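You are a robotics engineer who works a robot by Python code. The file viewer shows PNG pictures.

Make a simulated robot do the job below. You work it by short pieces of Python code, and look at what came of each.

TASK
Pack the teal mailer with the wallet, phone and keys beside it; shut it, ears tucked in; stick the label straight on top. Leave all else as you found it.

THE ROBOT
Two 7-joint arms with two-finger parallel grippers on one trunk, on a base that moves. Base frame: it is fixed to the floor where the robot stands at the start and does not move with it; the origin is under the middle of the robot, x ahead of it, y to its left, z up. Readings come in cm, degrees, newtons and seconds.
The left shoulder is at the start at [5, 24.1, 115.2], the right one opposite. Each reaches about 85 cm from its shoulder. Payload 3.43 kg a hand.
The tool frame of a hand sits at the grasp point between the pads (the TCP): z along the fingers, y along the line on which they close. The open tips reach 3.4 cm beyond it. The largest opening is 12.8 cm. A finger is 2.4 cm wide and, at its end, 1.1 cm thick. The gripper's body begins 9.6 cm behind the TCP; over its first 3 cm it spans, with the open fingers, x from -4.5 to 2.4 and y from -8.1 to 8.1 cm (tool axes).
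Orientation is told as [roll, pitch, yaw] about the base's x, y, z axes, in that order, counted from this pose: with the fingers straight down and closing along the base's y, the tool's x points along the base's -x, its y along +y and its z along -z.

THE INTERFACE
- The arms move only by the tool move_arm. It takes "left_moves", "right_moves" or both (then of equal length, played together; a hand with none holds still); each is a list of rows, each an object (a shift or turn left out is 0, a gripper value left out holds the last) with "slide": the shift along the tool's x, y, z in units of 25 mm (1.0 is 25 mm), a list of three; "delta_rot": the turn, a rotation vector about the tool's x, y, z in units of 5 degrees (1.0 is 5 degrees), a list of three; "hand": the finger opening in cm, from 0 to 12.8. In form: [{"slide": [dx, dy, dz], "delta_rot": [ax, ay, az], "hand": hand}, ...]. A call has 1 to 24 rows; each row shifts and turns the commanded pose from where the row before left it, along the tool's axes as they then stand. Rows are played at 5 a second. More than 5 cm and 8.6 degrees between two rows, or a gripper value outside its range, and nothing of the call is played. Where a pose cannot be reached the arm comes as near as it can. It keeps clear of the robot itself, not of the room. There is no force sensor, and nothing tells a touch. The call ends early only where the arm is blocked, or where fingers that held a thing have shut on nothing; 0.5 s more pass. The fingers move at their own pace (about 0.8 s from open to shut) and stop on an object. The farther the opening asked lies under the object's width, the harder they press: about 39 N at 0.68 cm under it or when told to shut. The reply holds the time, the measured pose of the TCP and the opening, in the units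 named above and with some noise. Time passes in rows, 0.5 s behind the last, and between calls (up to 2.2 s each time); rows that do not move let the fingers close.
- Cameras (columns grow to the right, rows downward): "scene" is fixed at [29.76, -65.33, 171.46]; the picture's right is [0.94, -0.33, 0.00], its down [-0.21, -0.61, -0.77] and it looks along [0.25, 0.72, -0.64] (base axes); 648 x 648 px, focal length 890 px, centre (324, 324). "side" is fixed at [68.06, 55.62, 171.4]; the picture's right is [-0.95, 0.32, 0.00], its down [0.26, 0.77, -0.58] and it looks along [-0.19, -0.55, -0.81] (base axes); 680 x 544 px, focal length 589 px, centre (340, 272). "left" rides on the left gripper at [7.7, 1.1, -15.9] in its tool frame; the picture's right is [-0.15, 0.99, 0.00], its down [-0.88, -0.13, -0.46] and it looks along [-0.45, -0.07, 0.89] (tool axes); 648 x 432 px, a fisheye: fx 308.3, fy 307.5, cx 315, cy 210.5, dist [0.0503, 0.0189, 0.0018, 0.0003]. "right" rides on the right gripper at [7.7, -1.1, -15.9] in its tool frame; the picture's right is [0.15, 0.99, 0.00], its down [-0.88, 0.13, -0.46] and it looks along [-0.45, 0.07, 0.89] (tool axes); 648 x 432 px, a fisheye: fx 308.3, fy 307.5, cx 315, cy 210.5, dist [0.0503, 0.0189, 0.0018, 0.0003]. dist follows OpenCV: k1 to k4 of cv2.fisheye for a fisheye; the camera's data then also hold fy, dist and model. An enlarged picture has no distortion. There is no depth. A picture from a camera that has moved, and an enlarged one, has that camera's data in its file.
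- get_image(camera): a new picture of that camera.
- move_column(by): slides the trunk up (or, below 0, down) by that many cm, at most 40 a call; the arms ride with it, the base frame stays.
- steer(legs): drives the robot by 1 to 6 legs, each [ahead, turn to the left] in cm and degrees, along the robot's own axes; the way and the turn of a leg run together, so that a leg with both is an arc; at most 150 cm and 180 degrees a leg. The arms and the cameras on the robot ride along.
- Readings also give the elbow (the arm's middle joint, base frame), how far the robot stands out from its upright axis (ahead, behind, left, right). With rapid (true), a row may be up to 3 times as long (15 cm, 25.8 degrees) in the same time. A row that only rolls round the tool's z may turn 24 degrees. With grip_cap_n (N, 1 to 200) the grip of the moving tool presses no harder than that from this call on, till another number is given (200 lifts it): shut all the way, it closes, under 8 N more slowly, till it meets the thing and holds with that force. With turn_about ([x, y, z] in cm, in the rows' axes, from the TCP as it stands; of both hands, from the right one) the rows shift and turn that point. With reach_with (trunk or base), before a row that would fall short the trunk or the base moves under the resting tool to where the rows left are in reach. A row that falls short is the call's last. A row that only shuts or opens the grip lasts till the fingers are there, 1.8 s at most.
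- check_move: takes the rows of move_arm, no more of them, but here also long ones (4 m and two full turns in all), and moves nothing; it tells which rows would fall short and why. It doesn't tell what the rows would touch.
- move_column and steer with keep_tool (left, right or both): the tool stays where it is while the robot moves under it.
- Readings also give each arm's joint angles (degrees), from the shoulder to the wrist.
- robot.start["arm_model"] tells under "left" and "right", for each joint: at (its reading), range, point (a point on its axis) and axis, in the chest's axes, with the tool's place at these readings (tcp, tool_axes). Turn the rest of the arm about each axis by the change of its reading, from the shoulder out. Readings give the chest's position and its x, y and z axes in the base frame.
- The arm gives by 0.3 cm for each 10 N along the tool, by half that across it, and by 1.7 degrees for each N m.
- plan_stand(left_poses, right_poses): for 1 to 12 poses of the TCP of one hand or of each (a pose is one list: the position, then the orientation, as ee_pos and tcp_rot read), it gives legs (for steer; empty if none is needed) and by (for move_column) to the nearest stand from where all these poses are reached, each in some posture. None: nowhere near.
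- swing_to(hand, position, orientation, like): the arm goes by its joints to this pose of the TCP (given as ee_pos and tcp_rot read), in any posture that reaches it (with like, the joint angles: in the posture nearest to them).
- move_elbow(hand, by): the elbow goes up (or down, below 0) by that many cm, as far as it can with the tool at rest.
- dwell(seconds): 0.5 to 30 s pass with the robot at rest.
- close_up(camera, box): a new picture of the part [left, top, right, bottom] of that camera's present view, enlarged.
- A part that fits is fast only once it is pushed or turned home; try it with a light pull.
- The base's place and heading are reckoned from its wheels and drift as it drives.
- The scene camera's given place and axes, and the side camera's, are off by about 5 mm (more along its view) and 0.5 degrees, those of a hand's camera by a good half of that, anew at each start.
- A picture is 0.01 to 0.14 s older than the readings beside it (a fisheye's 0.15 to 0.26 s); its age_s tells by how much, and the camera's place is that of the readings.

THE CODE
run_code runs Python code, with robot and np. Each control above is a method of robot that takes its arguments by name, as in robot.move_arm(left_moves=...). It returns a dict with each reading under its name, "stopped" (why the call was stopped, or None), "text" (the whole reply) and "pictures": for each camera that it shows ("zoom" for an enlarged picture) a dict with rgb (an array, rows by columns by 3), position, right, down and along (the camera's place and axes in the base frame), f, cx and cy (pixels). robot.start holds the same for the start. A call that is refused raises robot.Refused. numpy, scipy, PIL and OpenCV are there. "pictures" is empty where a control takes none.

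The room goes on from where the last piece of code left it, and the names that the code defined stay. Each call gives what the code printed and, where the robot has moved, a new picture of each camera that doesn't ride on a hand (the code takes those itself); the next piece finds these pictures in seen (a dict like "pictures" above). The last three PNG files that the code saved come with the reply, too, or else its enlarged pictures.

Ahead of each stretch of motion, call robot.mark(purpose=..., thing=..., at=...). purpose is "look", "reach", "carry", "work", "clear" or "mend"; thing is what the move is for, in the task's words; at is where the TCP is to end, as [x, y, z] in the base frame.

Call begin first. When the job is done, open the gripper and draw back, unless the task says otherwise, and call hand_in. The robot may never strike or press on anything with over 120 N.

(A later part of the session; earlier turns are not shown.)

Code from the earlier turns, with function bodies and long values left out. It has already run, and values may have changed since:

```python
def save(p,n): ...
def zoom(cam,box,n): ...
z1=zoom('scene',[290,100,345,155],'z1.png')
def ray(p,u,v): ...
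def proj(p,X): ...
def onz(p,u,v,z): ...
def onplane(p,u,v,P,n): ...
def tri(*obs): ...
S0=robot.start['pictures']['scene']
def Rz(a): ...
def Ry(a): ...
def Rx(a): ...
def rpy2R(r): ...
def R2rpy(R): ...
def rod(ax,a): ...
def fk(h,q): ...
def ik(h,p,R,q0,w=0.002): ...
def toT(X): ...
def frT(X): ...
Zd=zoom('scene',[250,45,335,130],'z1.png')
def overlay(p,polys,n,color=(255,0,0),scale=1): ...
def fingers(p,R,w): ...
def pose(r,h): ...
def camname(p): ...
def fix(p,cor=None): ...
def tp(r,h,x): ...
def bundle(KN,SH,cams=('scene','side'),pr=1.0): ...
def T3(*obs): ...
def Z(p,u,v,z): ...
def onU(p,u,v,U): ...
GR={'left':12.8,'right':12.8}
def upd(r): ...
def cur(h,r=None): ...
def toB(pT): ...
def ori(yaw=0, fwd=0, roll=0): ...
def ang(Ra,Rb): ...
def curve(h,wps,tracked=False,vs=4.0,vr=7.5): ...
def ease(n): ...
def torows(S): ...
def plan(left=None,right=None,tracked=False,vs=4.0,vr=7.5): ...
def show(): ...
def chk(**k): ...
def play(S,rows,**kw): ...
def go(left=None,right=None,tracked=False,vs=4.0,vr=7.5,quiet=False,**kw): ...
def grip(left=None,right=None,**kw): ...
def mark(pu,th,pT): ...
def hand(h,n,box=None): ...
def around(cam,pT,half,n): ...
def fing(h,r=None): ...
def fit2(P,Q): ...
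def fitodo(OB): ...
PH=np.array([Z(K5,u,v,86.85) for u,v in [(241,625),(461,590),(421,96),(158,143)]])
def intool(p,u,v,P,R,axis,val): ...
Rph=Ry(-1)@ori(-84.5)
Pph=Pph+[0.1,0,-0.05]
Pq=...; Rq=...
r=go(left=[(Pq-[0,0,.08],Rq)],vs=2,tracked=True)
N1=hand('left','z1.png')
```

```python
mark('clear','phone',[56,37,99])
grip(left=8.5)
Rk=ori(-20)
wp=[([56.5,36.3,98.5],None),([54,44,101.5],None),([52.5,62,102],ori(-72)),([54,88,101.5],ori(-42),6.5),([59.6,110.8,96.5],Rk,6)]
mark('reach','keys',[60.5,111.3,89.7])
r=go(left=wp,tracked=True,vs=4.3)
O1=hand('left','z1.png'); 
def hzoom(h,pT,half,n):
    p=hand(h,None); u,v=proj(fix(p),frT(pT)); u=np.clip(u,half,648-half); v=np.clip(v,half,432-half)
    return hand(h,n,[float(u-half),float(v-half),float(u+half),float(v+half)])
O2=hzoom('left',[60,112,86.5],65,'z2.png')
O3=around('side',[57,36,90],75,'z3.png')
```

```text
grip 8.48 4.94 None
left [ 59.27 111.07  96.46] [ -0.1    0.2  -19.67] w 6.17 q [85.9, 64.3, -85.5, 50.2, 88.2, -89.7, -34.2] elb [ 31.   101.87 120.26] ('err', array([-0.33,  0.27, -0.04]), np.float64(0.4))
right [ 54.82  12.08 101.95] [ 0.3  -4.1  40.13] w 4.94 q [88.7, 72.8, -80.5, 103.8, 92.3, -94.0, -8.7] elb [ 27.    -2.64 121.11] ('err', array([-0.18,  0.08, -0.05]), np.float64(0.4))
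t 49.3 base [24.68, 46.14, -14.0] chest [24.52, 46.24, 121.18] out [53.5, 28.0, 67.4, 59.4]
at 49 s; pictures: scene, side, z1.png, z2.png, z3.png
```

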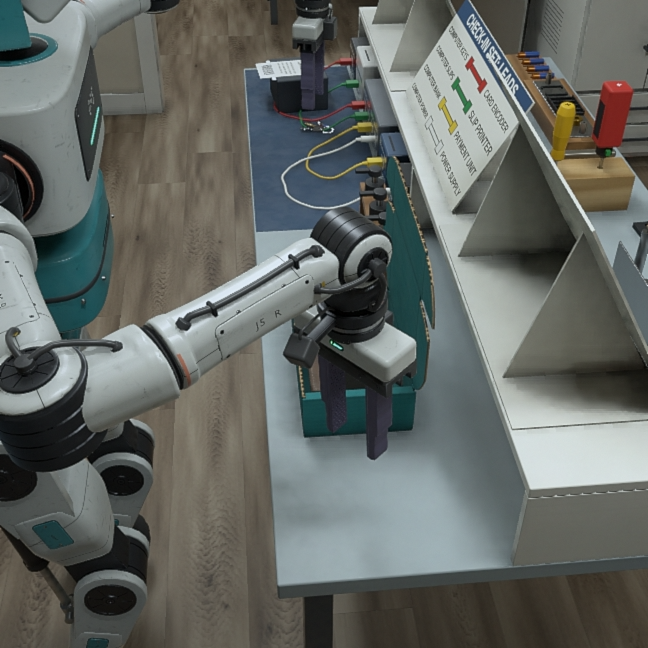

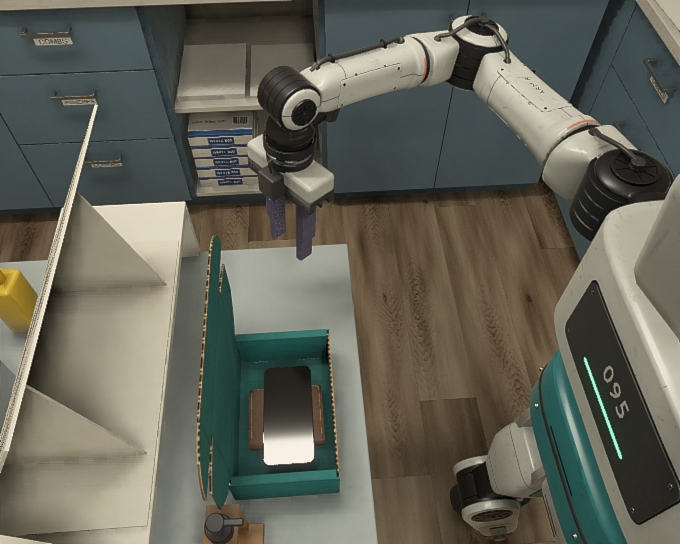

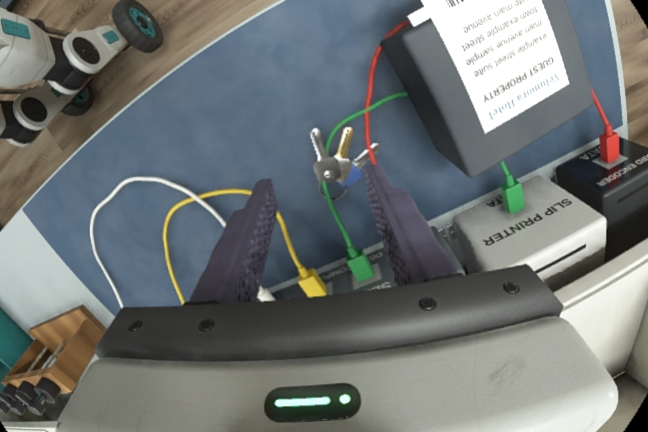

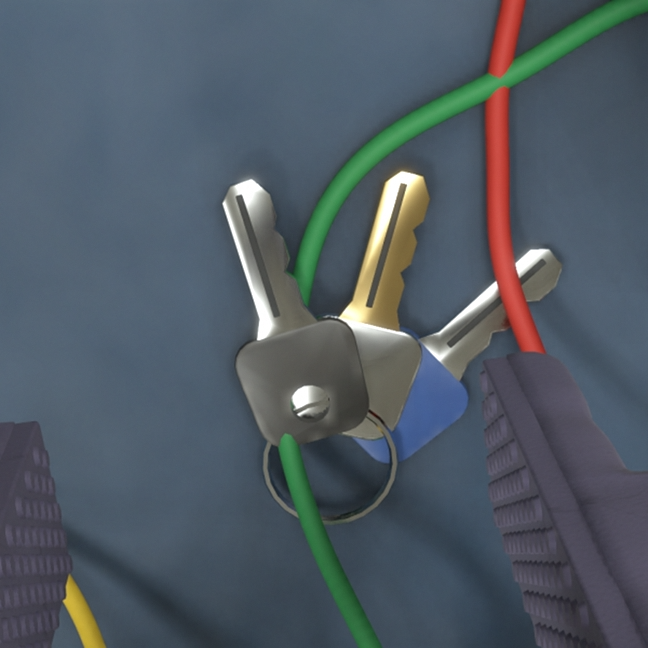

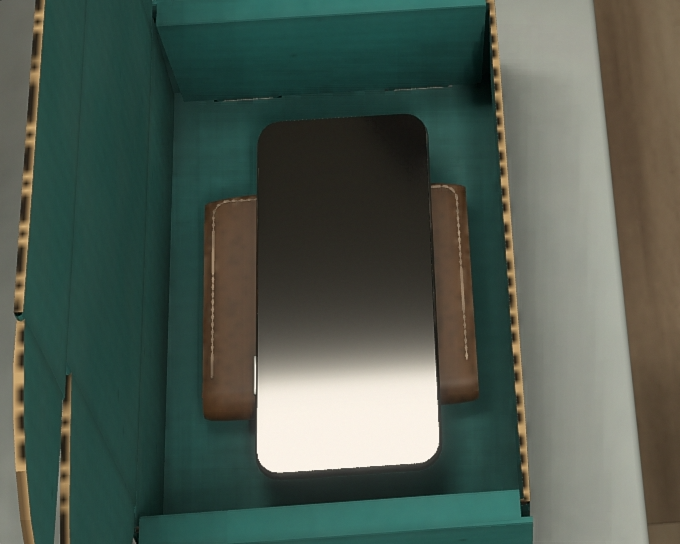

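```python
O2b=hzoom('left',[60,112,86.5],65,'z2.png'); print(O2b['position'],O2['position'],O2b['along'],O2['along'])
O4=hand('left','z1.png',[400,0,600,150])
O5=zoom('scene',[280,70,350,140],'z3.png'); overlay(fix(O5),fing('left'),'z3.png')
```

```text
[ 79.09  98.53 112.4 ] [ 79.09  98.53 112.4 ] [ 0.33 -0.31 -0.89] [ 0.33 -0.31 -0.89]
at 49 s; pictures: z2.png, z1.png, z3.png
```

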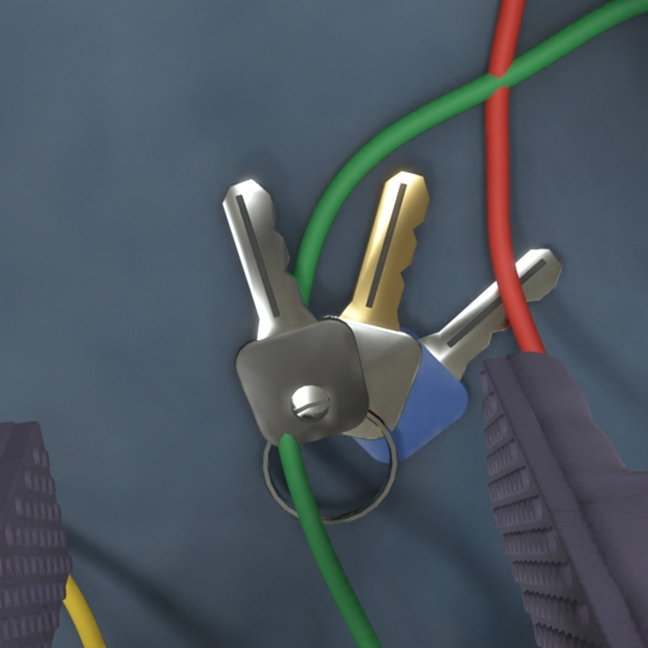

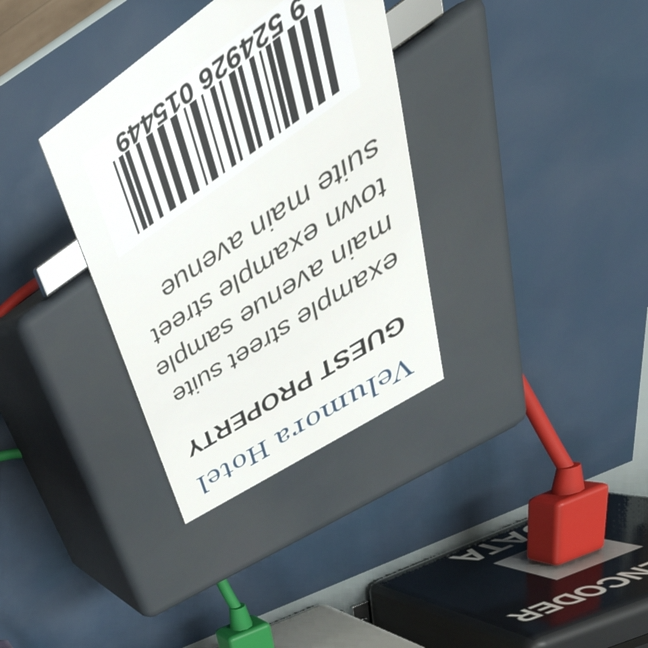

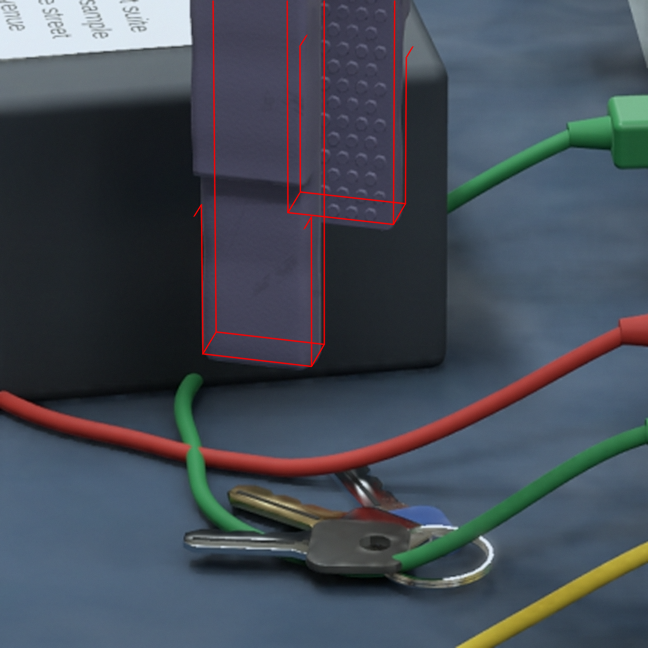

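```python
print('hole',T3((O2,310,403),(z1,360,338)),'greytip',T3((O2,242,183),(z1,118,332)),'goldtip',T3((O2,408,173),(z1,177,272)),'cross',T3((O2,499,81),(z1,129,219)),'greenexit',T3((O2,288,437),(z1,385,355)))
print('grey side',Z(O2,237,362,87.1),Z(O2,266,436,87.1),'blue',Z(O2,467,400,86.5),Z(O2,400,460,86.5),'bluetip',Z(O2,556,258,86.3),'red',Z(O2,530,350,86.6),Z(O2,503,250,86.4),'ring',Z(O2,264,468,86.6),Z(O2,330,523,86.6))
LB=[T3((O4,38,139),(Zd,79,255)),T3((O4,186,524),(Zd,487,220)),T3((O4,443,378),(Zd,439,111))]; print(LB)
print('bar',T3((O4,34,270),(Zd,174,266)),T3((O4,46,294),(Zd,200,263)))
print('mat',T3((O4,72,570),(Zd,594,491)))
```

```text
hole (array([ 60.9 , 111.29,  86.58]), [0.12, 0.12]) greytip (array([ 56.72, 112.07,  86.49]), [0.13, 0.13]) goldtip (array([ 57.98, 114.71,  86.27]), [0.13, 0.13]) cross (array([ 57.29, 116.73,  86.33]), [0.13, 0.13]) greenexit (array([ 61.29, 110.61,  86.58]), [0.14, 0.14])
grey side [ 59.53 110.55  87.1 ] [ 61.05 110.35  87.1 ] blue [ 62.38 113.92  86.5 ] [ 62.89 112.29  86.5 ] bluetip [ 60.72 116.43  86.3 ] red [ 61.98 115.34  86.6 ] [ 60.11 115.64  86.4 ] ring [ 61.79 109.93  86.6 ] [ 63.42 110.53  86.6 ]
[(array([ 49.25, 121.86,  93.3 ]), [0.11, 0.11]), (array([ 60.62, 122.91,  93.46]), [0.11, 0.11]), (array([ 59.9 , 130.43,  93.48]), [0.07, 0.07])]
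bar (array([ 51.81, 120.85,  93.33]), [0.1, 0.1]) (array([ 52.5 , 120.96,  93.35]), [0.08, 0.08])
mat (array([ 63.49, 120.82,  86.25]), [0.2, 0.2])
at 49 s; pictures: none, as the robot has not moved
```

```python
ga=Z(O2,237,362,86.65); gb=Z(O2,467,400,86.25); print(ga,gb)
Rk=ori(-40); Pk=(ga+gb)/2-Rk[:,0]*.4-Rk[:,1]*.1; Pk[2]=89.45
r=go(left=[(Pk+[0,0,4.5],Rk,5.3),(Pk+[0,0,0.9],Rk,5.3)],vs=1.8)
O6=hzoom('left',[61,112,86.5],80,'z2.png')
O7=zoom('scene',[290,95,350,155],'z3.png')
```

```text
[ 59.66 110.48  86.65] [ 62.48 113.91  86.25]
left [ 61.5  111.58  90.17] [ -0.2   -0.3  -40.07] w 5.36 q [78.4, 55.6, -83.5, 34.9, 89.1, -82.9, -61.4] elb [ 34.42  99.05 117.61] ('err', array([ 0.19, -0.28, -0.18]), np.float64(0.4))
right [ 54.84  12.09 101.93] [ 0.3  -4.1  40.13] w 4.94 q [88.7, 72.8, -80.5, 103.8, 92.3, -93.9, -8.7] elb [ 27.    -2.64 121.11] ('err', array([-0.16,  0.09, -0.07]), np.float64(0.4))
t 50.8 base [24.68, 46.14, -14.0] chest [24.53, 46.24, 121.18] out [56.9, 28.0, 69.3, 59.4]
at 51 s; pictures: scene, side, z2.png, z3.png
```

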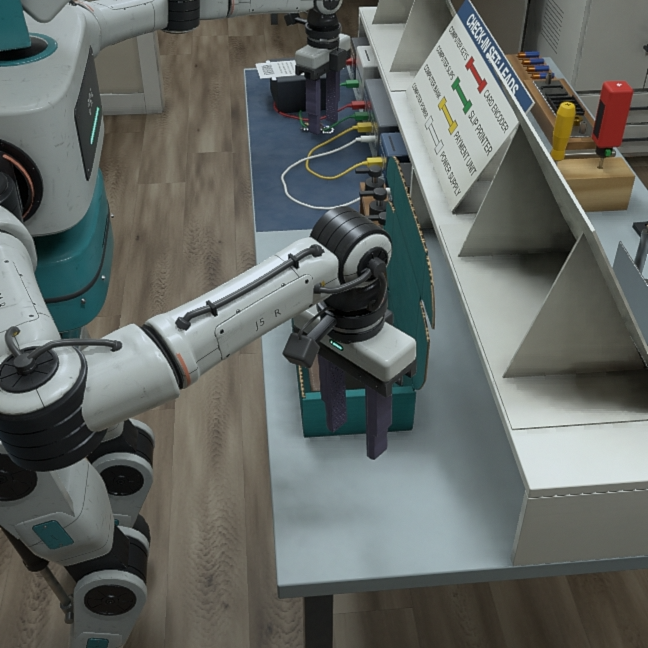

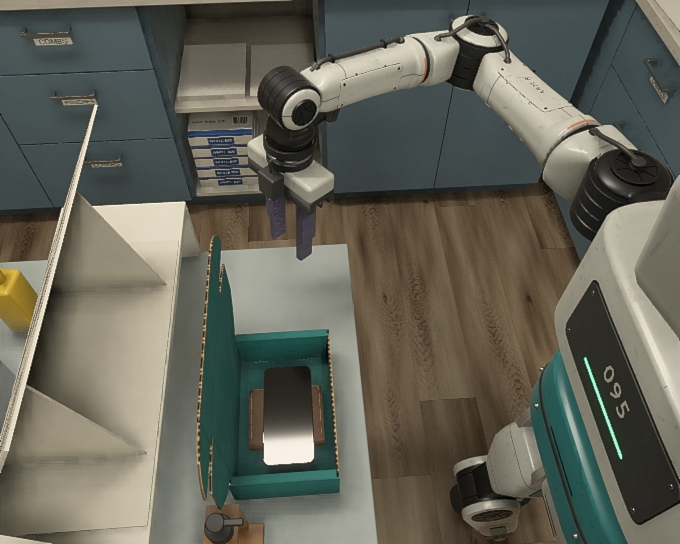

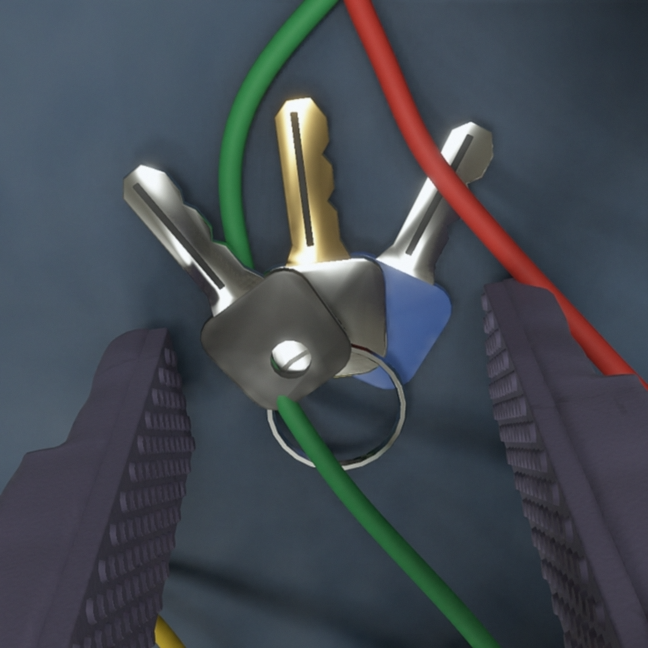

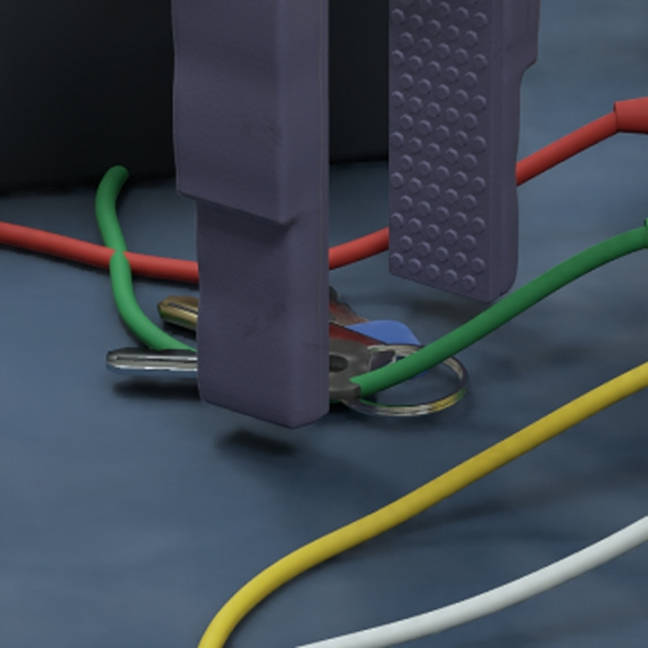

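```python
Pk=(ga+gb)/2-Rk[:,0]*.35; Pk[2]=89.38
r=go(left=[(Pk,Rk,5.3)],vs=0.5)
O6b=hzoom('left',[61,112,86.5],80,'z2.png')
O7=zoom('scene',[290,95,350,155],'z3.png')
```

```text
left [ 61.39 111.77  89.61] [  0.2   -0.1  -39.97] w 5.37 q [77.7, 55.4, -83.4, 34.3, 89.0, -82.1, -61.7] elb [ 34.49  99.04 117.29] ('err', array([ 0.05, -0.2 ,  0.23]), np.float64(0.2))
right [ 54.97  12.16 101.91] [ 0.3  -4.2  40.13] w 4.94 q [88.7, 72.8, -80.5, 103.8, 92.3, -93.9, -8.7] elb [ 27.    -2.64 121.11] ('err', array([-0.03,  0.16, -0.09]), np.float64(0.4))
t 51.7 base [24.68, 46.14, -14.0] chest [24.49, 46.19, 121.19] out [56.8, 28.0, 69.4, 59.5]
at 52 s; pictures: scene, side, z2.png, z3.png
```

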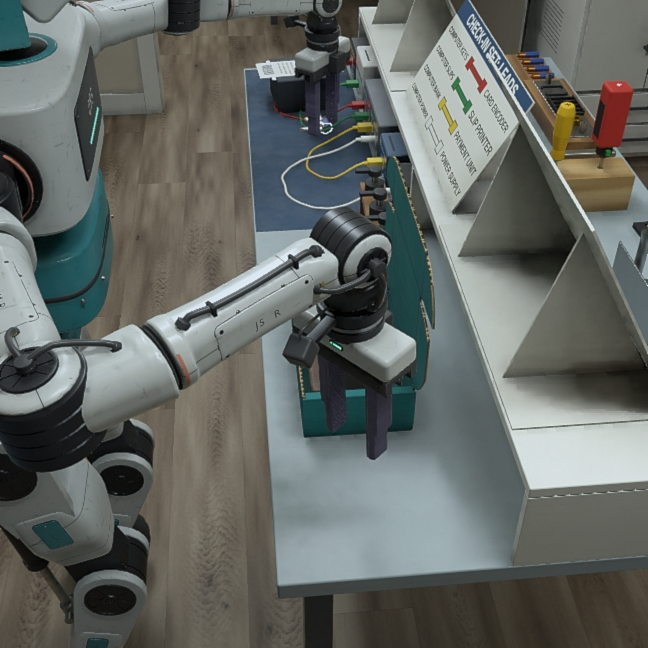

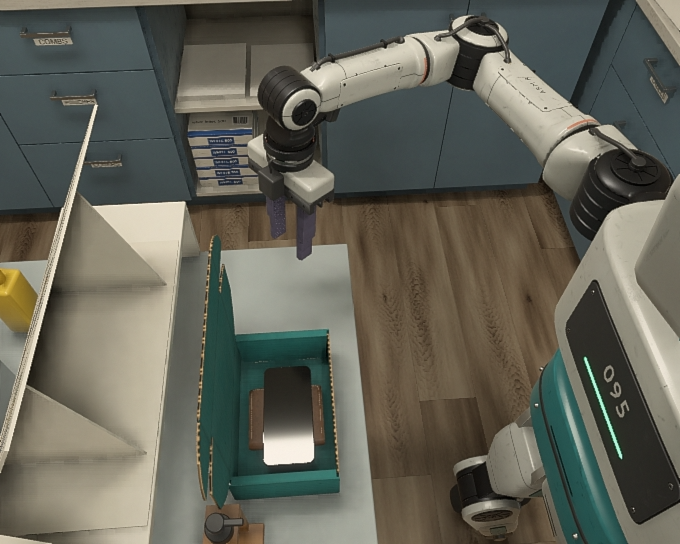

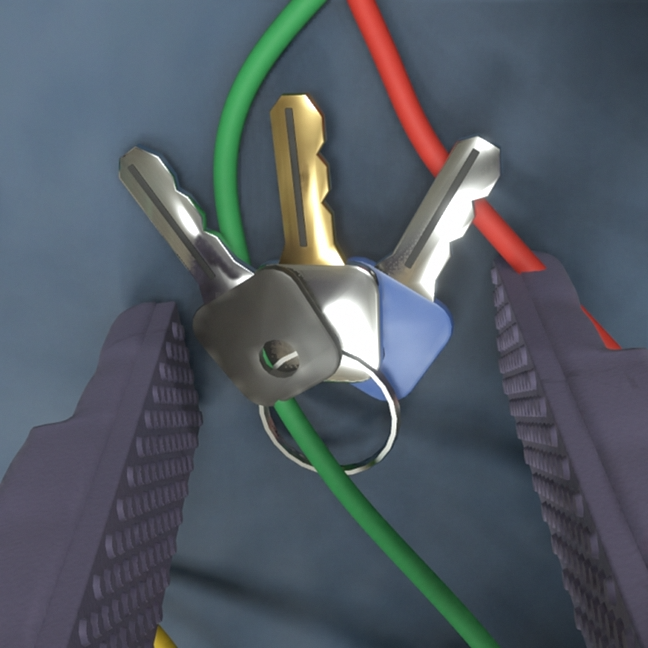

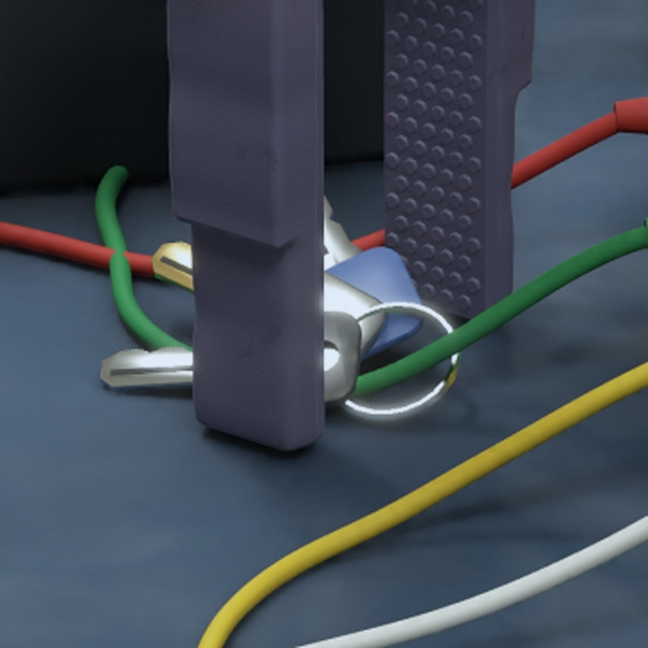

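```python
O6c=hzoom('left',[61,112,86.5],80,'z2.png')
O7c=zoom('scene',[290,95,350,155],'z3.png'); overlay(fix(O7c),fing('left'),'z3.png')
print('greytip',T3((O6b,130,152),(O7,103,368)),'goldtip',T3((O6b,293,96),(O7,156,258)),'bluecorner',T3((O6b,451,322),(O7,395,252)),'hole',T3((O6b,280,358),(O7,325,358)))
print('before: greytip',T3((O6,135,170),(z1,118,332)),'goldtip',T3((O6,297,99),(z1,177,272)),'bluecorner',T3((O6,451,305),(z1,440,296)),'hole',T3((O6,291,358),(z1,360,338)))
p,R=cur('left'); print([p+R@np.array([x,y,3.4]) for y in(-2.68,2.68) for x in(1.2,-1.2)])
```

```text
greytip (array([ 56.56, 112.19,  86.21]), [0.05, 0.05]) goldtip (array([ 57.82, 114.8 ,  87.16]), [0.07, 0.07]) bluecorner (array([ 62.22, 113.84,  87.51]), [0.08, 0.08]) hole (array([ 60.69, 111.23,  86.7 ]), [0.0, 0.0])
before: greytip (array([ 56.68, 112.09,  86.46]), [0.09, 0.09]) goldtip (array([ 57.94, 114.7 ,  86.26]), [0.09, 0.09]) bluecorner (array([ 62.47, 113.79,  86.01]), [0.01, 0.01]) hole (array([ 60.83, 111.3 ,  86.54]), [0.04, 0.04])
[array([ 58.76, 110.49,  86.2 ]), array([ 60.6 , 108.95,  86.2 ]), array([ 62.2 , 114.6 ,  86.21]), array([ 64.04, 113.06,  86.22])]
at 52 s; pictures: z2.png, z3.png
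```

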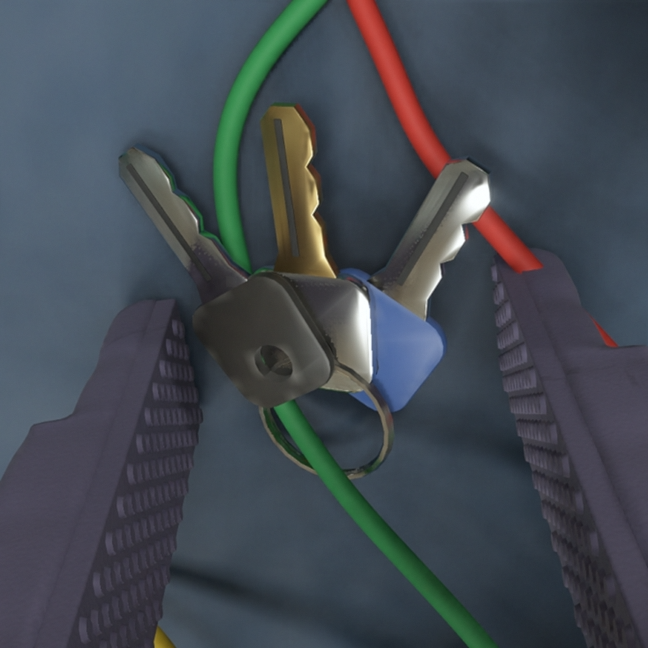

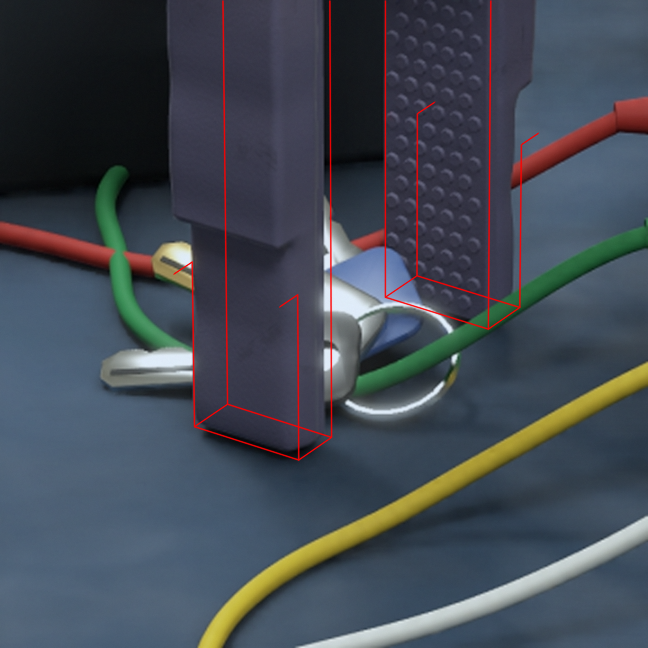

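```python
print(O6b['age_s'],O6c['age_s'])
upd(robot.dwell(seconds=0.5)); show()
O6c=hzoom('left',[61,112,86.5],80,'z2.png')
O7c=zoom('scene',[290,95,350,155],'z3.png')
```

```text
0.201 0.201
left [ 61.31 111.94  89.79] [  0.2   -0.1  -39.97] w 5.37 q [77.6, 55.4, -83.4, 34.2, 89.0, -82.1, -61.8] elb [ 34.49  99.04 117.29] ('err', array([-0.02, -0.03,  0.41]), np.float64(0.2))
right [ 54.98  12.18 101.91] [ 0.3  -4.1  40.13] w 4.94 q [88.7, 72.8, -80.5, 103.8, 92.3, -93.9, -8.7] elb [ 27.    -2.64 121.11] ('err', array([-0.02,  0.18, -0.09]), np.float64(0.4))
t 52.7 base [24.68, 46.14, -14.0] chest [24.5, 46.21, 121.18] out [56.8, 28.0, 69.4, 59.4]
at 53 s; pictures: scene, side, z2.png, z3.png
```

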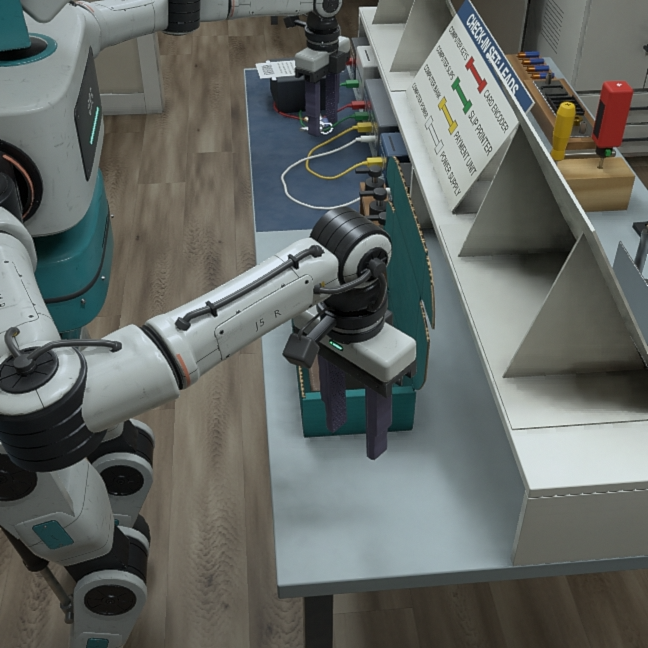

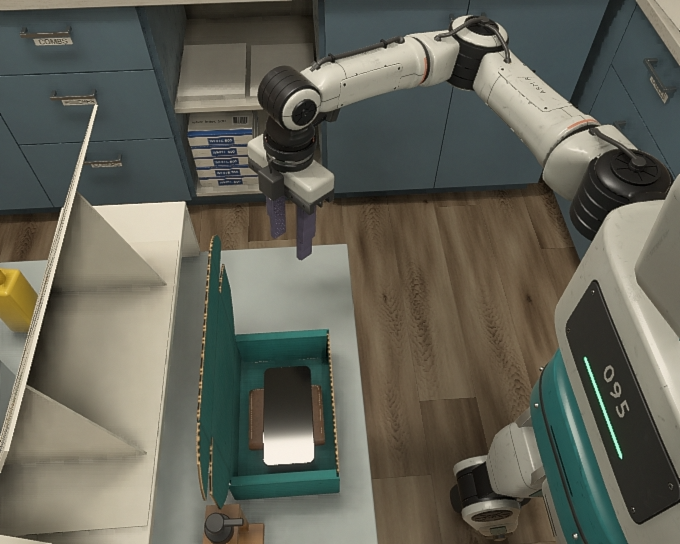

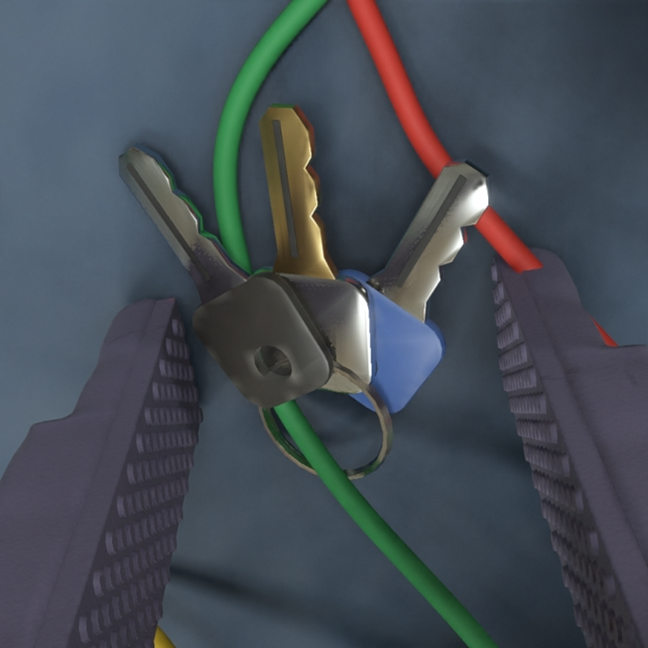

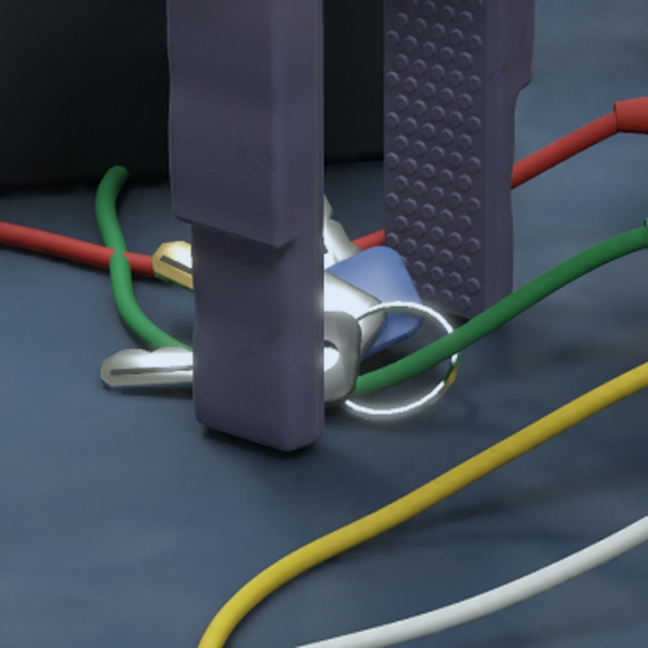

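```python
mark('mend','keys',Pk)
Pk2=Pk-Rk[:,1]*.25+Rk[:,0]*.15
r=go(left=[(Pk+[0,0,.9],Rk,5.3),(Pk2+[0,0,1.1],Rk,6.4)],vs=0.5,tracked=True)
O6d=hzoom('left',[61,112,86.5],80,'z1.png')
r=go(left=[(Pk2,Rk,6.4)],vs=0.6,tracked=True)
O6c=hzoom('left',[61,112,86.5],80,'z2.png')
O7c=zoom('scene',[290,95,350,155],'z3.png')
```

```text
left [ 61.12 111.85  90.55] [  0.3    0.1  -40.07] w 6.36 q [78.5, 57.2, -83.2, 37.5, 88.3, -83.1, -60.2] elb [ 34.1   99.83 117.74] ('err', array([ 0.06, -0.02,  0.07]), np.float64(0.3))
right [ 55.    12.21 101.92] [ 0.3  -4.1  40.13] w 4.94 q [88.7, 72.8, -80.5, 103.8, 92.3, -93.9, -8.7] elb [ 27.    -2.64 121.11] ('err', array([ 0.  ,  0.21, -0.08]), np.float64(0.4))
t 53.9 base [24.68, 46.14, -14.0] chest [24.53, 46.24, 121.18] out [56.5, 28.0, 69.3, 59.4]
left [ 61.02 111.91  89.49] [  0.3    0.1  -40.07] w 6.36 q [77.2, 56.5, -82.9, 36.3, 88.6, -82.0, -60.8] elb [ 34.13  99.52 117.08] ('err', array([-0.04,  0.03,  0.11]), np.float64(0.3))
right [ 54.99  12.21 101.92] [ 0.3  -4.1  40.13] w 4.94 q [88.7, 72.8, -80.5, 103.8, 92.3, -93.9, -8.7] elb [ 27.    -2.64 121.11] ('err', array([-0.01,  0.21, -0.08]), np.float64(0.4))
t 54.7 base [24.68, 46.14, -14.0] chest [24.53, 46.24, 121.18] out [56.5, 28.0, 69.4, 59.4]
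at 55 s; pictures: scene, side, z1.png, z2.png, z3.png
```

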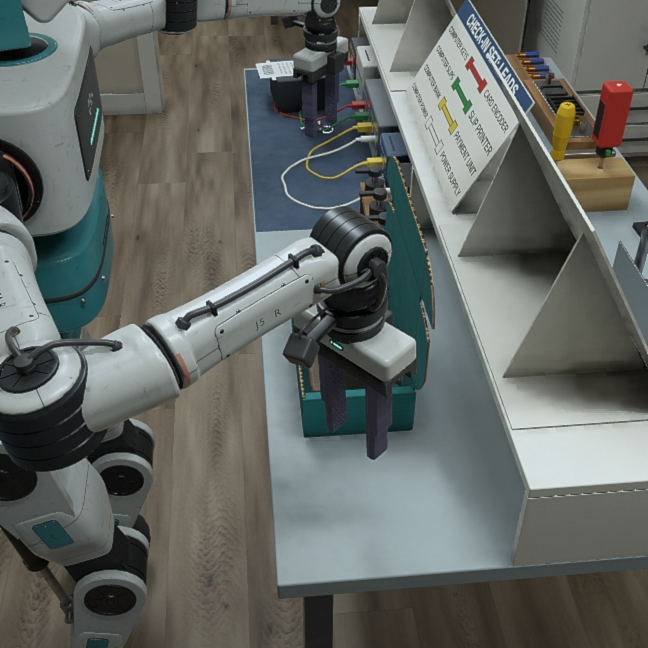

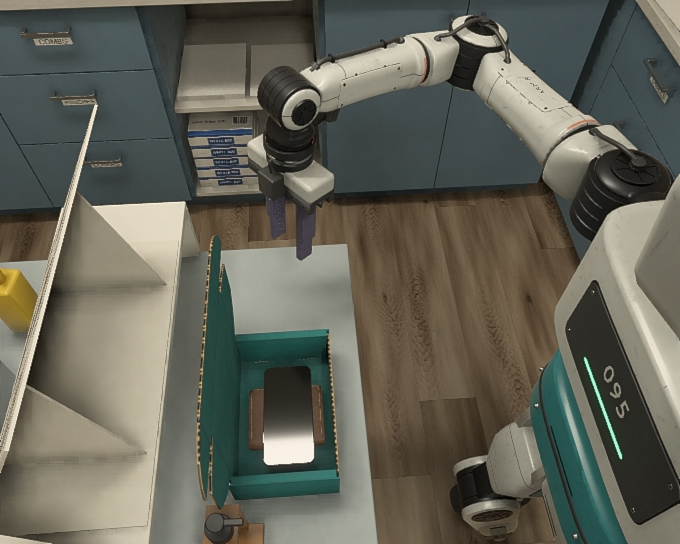

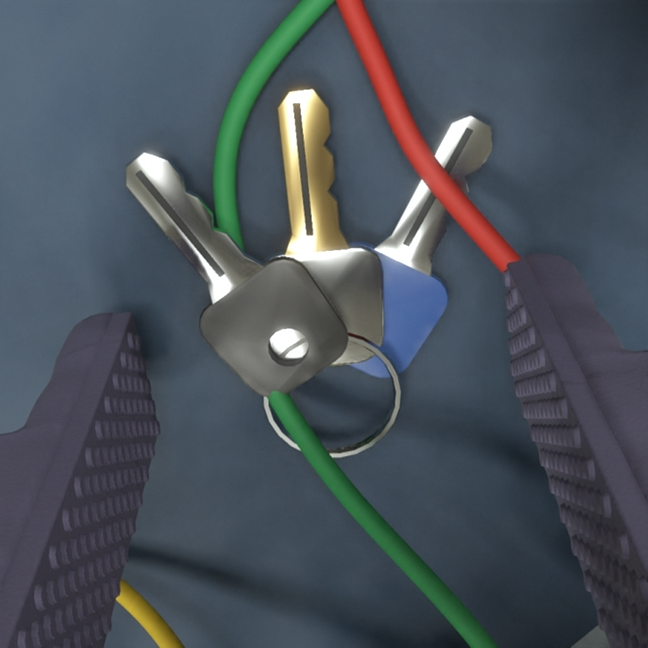

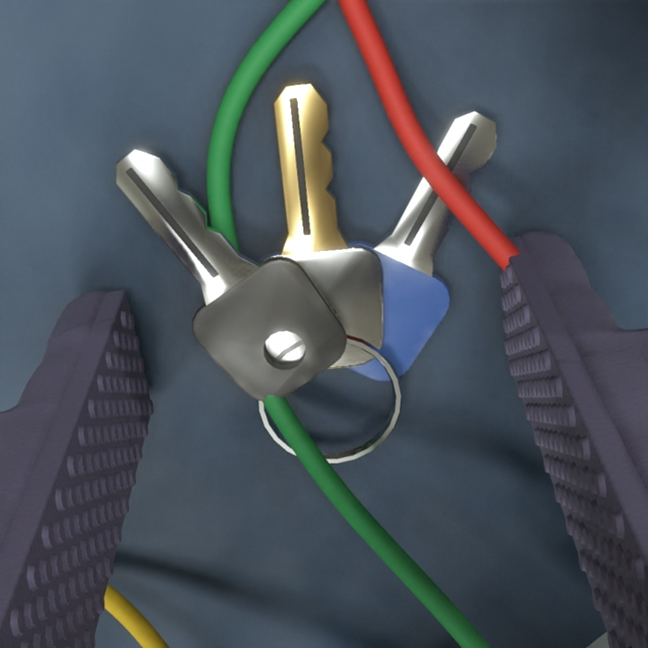

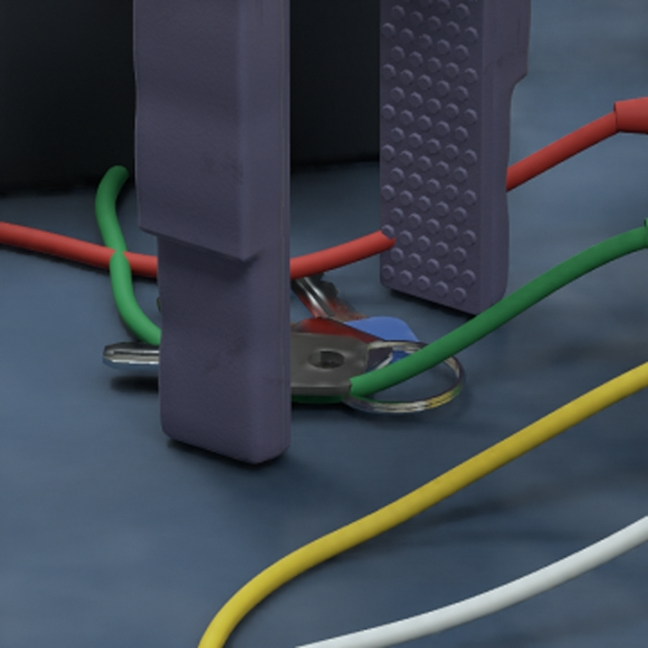

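```python
mark('reach','keys',Pk2)
r=grip(left=0,grip_cap_n=14)
O6c=hzoom('left',[61,112,86.5],80,'z1.png')
if r['left_gripper_width']>3.5:
    mark('carry','keys',[57,36,92.8])
    r=go(left=[(Pk2+[-.2,-.2,4],Rk),(Pk2+[-2,-3,9],Rk)],vs=2.5,tracked=True)
    _=hand('left','z2.png')
O7c=zoom('scene',[270,70,380,180],'z3.png')
```

```text
grip 4.97 4.94 None
STOPPED stopped in row 3 (left hand): the held thing left the tool; the commanded pose is now the measured one t: 57.4
left_ee_pos: [88.05, 93.16, 93.55]
left_tcp_rot: [0.7, 0.1, -54.3]
left_gripper_width: 3.47
left_joint angles: [83.2, 59.9, -86.2, 42.6, 88.8, -85.6, -57.6]
left_elbow: [58.54, 89.34, 118.99]
right_ee_pos: [57.84, -1.64, 101.93]
right_tcp_rot: [0.3, -4.1, 25.8]
right_gripper_width: 4.94
right_joint angles: [88.7, 72.8, -80.5, 103.8, 92.3, -94.0, -8.7]
right_elbow: [27.03, -9.1, 121.12]
left joints allow a turn about the tool's z of: [110.0, -230.0]
trunk travel left (down, up): [-38.3, 1.8]
robot x, y, heading: [24.68, 46.14, -14.0]
stands out: [56.3, 28.0, 69.0, 59.4]
chest position: [24.53, 46.25, 121.15]
chest axes: [[0.9701, -0.2425, 0.0], [0.2425, 0.9701, -0.0001], [0.0, 0.0001, 1.0]]
stopped in row 3 (left hand): the held thing left the tool; the commanded pose is now the measured one
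left [ 60.81 111.54  93.54] [  0.7    0.1  -39.97] w 3.47 q [83.2, 59.9, -86.2, 42.6, 88.8, -85.6, -57.6] elb [ 33.16 100.54 118.98] 
right [ 55.    12.21 101.92] [ 0.3  -4.1  40.13] w 4.94 q [88.7, 72.8, -80.5, 103.8, 92.3, -94.0, -8.7] elb [ 27.    -2.64 121.11] ('err', array([ 0.  ,  0.21, -0.08]), np.float64(0.4))
t 57.4 base [24.68, 46.14, -14.0] chest [24.53, 46.25, 121.15] out [56.3, 28.0, 69.0, 59.4]
Traceback (most recent call last):
  File "code37", line 7, in <module>
    r=go(left=[(Pk2+[-.2,-.2,4],Rk),(Pk2+[-2,-3,9],Rk)],vs=2.5,tracked=True)
  File "code11", line 62, in go
    r=play(*plan(left,right,tracked,vs,vr),**kw)
  File "code11", line 59, in play
    show(); raise RuntimeError('stopped')
            ^^^^^^^^^^^^^^^^^^^^^^^^^^^^^
RuntimeError: stopped
at 57 s; pictures: scene, side, z1.png
```

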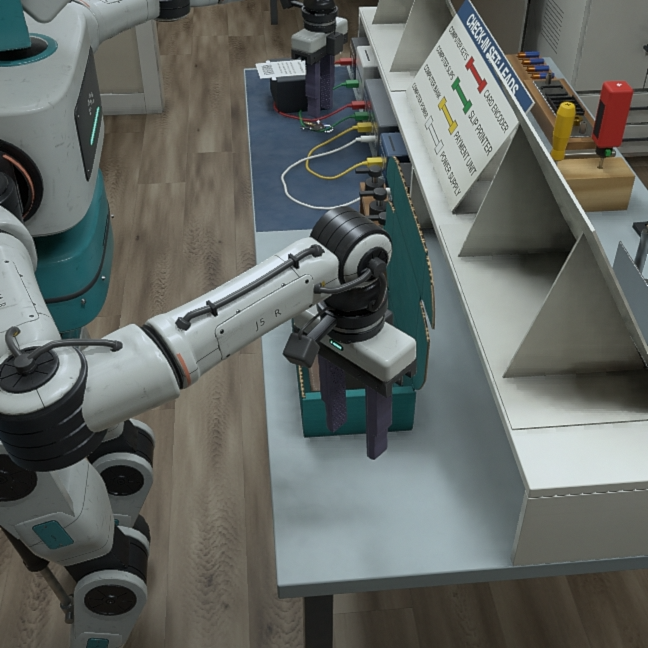

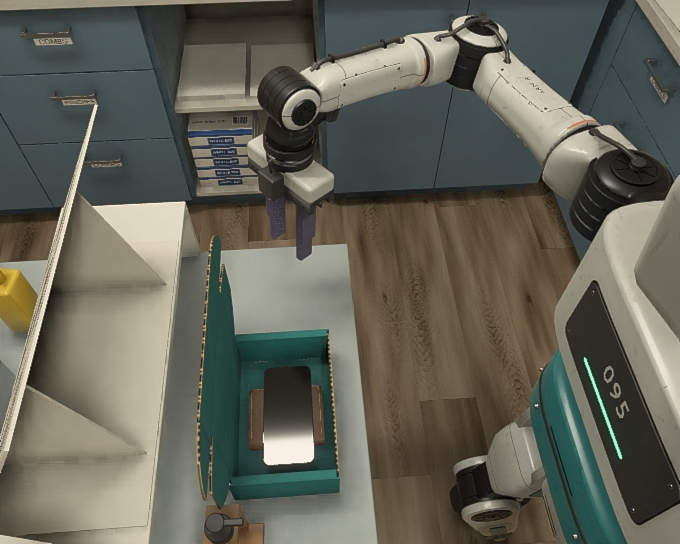

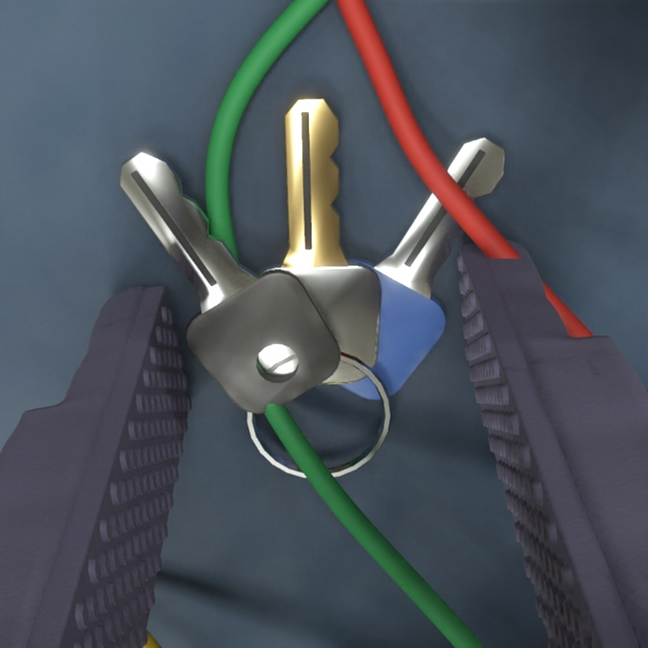

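```python
O8=hzoom('left',[61,112,86.5],75,'z2.png')
O9=zoom('scene',[290,95,350,155],'z3.png'); overlay(fix(O9),fing('left'),'z3.png')
```

```text
at 59 s; pictures: z2.png, z3.png
```

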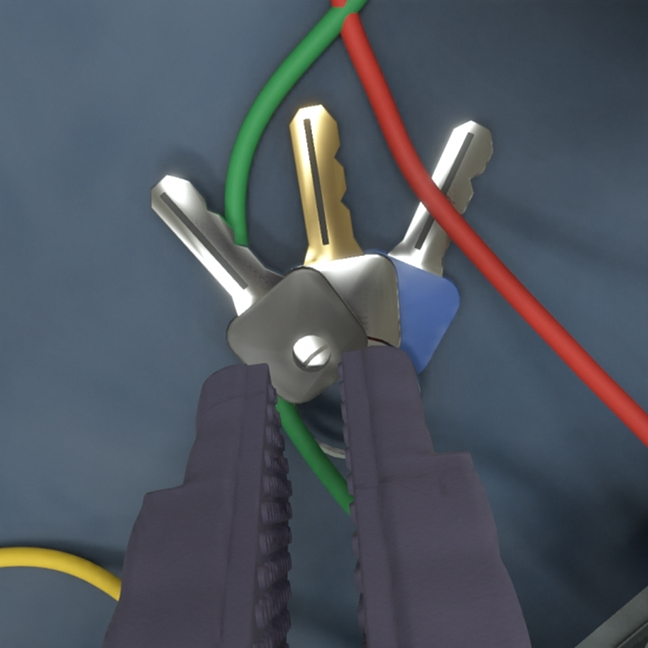

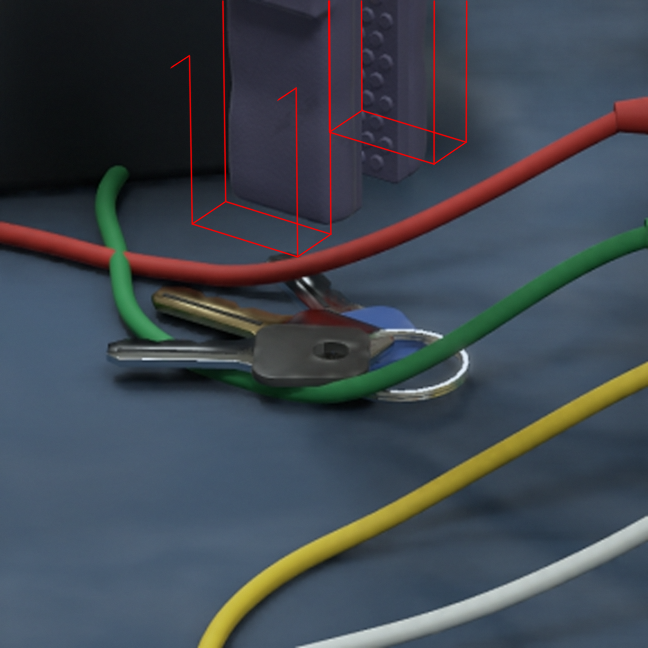

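```python
ga=Z(O8,228,333,86.65); gb=Z(O8,459,295,86.2); print(ga,gb)
Rk=ori(-39.5,0,-1.6); Pk=(ga+gb)/2+Rk[:,0]*.0; Pk[2]=89.25; Pk[:2]-=Rk[:2,2]*3.4
mark('mend','keys',Pk)
GR['left']=4
r=go(left=[(Pk+[0,0,3.6],Rk,6.6),(Pk+[0,0,1.5],Rk,6.6),(Pk,Rk,6.6)],vs=0.8,grip_cap_n=28)
O6c=hzoom('left',[61,112,86.5],80,'z2.png')
O7c=zoom('scene',[290,95,350,155],'z3.png')
```

```text
[ 59.59 110.92  86.65] [ 62.49 114.3   86.2 ]
left [ 61.2  112.71  89.51] [ -1.5    0.1  -39.57] w 6.61 q [78.4, 51.0, -84.1, 23.4, 90.6, -83.6, -68.0] elb [ 36.1   97.35 117.13] ('err', array([0.1 , 0.02, 0.26]), np.float64(0.2))
right [ 54.95  12.16 101.93] [ 0.3  -4.2  40.13] w 4.94 q [88.7, 72.8, -80.5, 103.8, 92.3, -94.0, -8.7] elb [ 27.    -2.64 121.11] ('err', array([-0.05,  0.16, -0.07]), np.float64(0.4))
t 61.0 base [24.67, 46.14, -14.0] chest [24.34, 46.13, 121.32] out [56.7, 28.0, 70.7, 59.5]
at 61 s; pictures: scene, side, z2.png, z3.png
```

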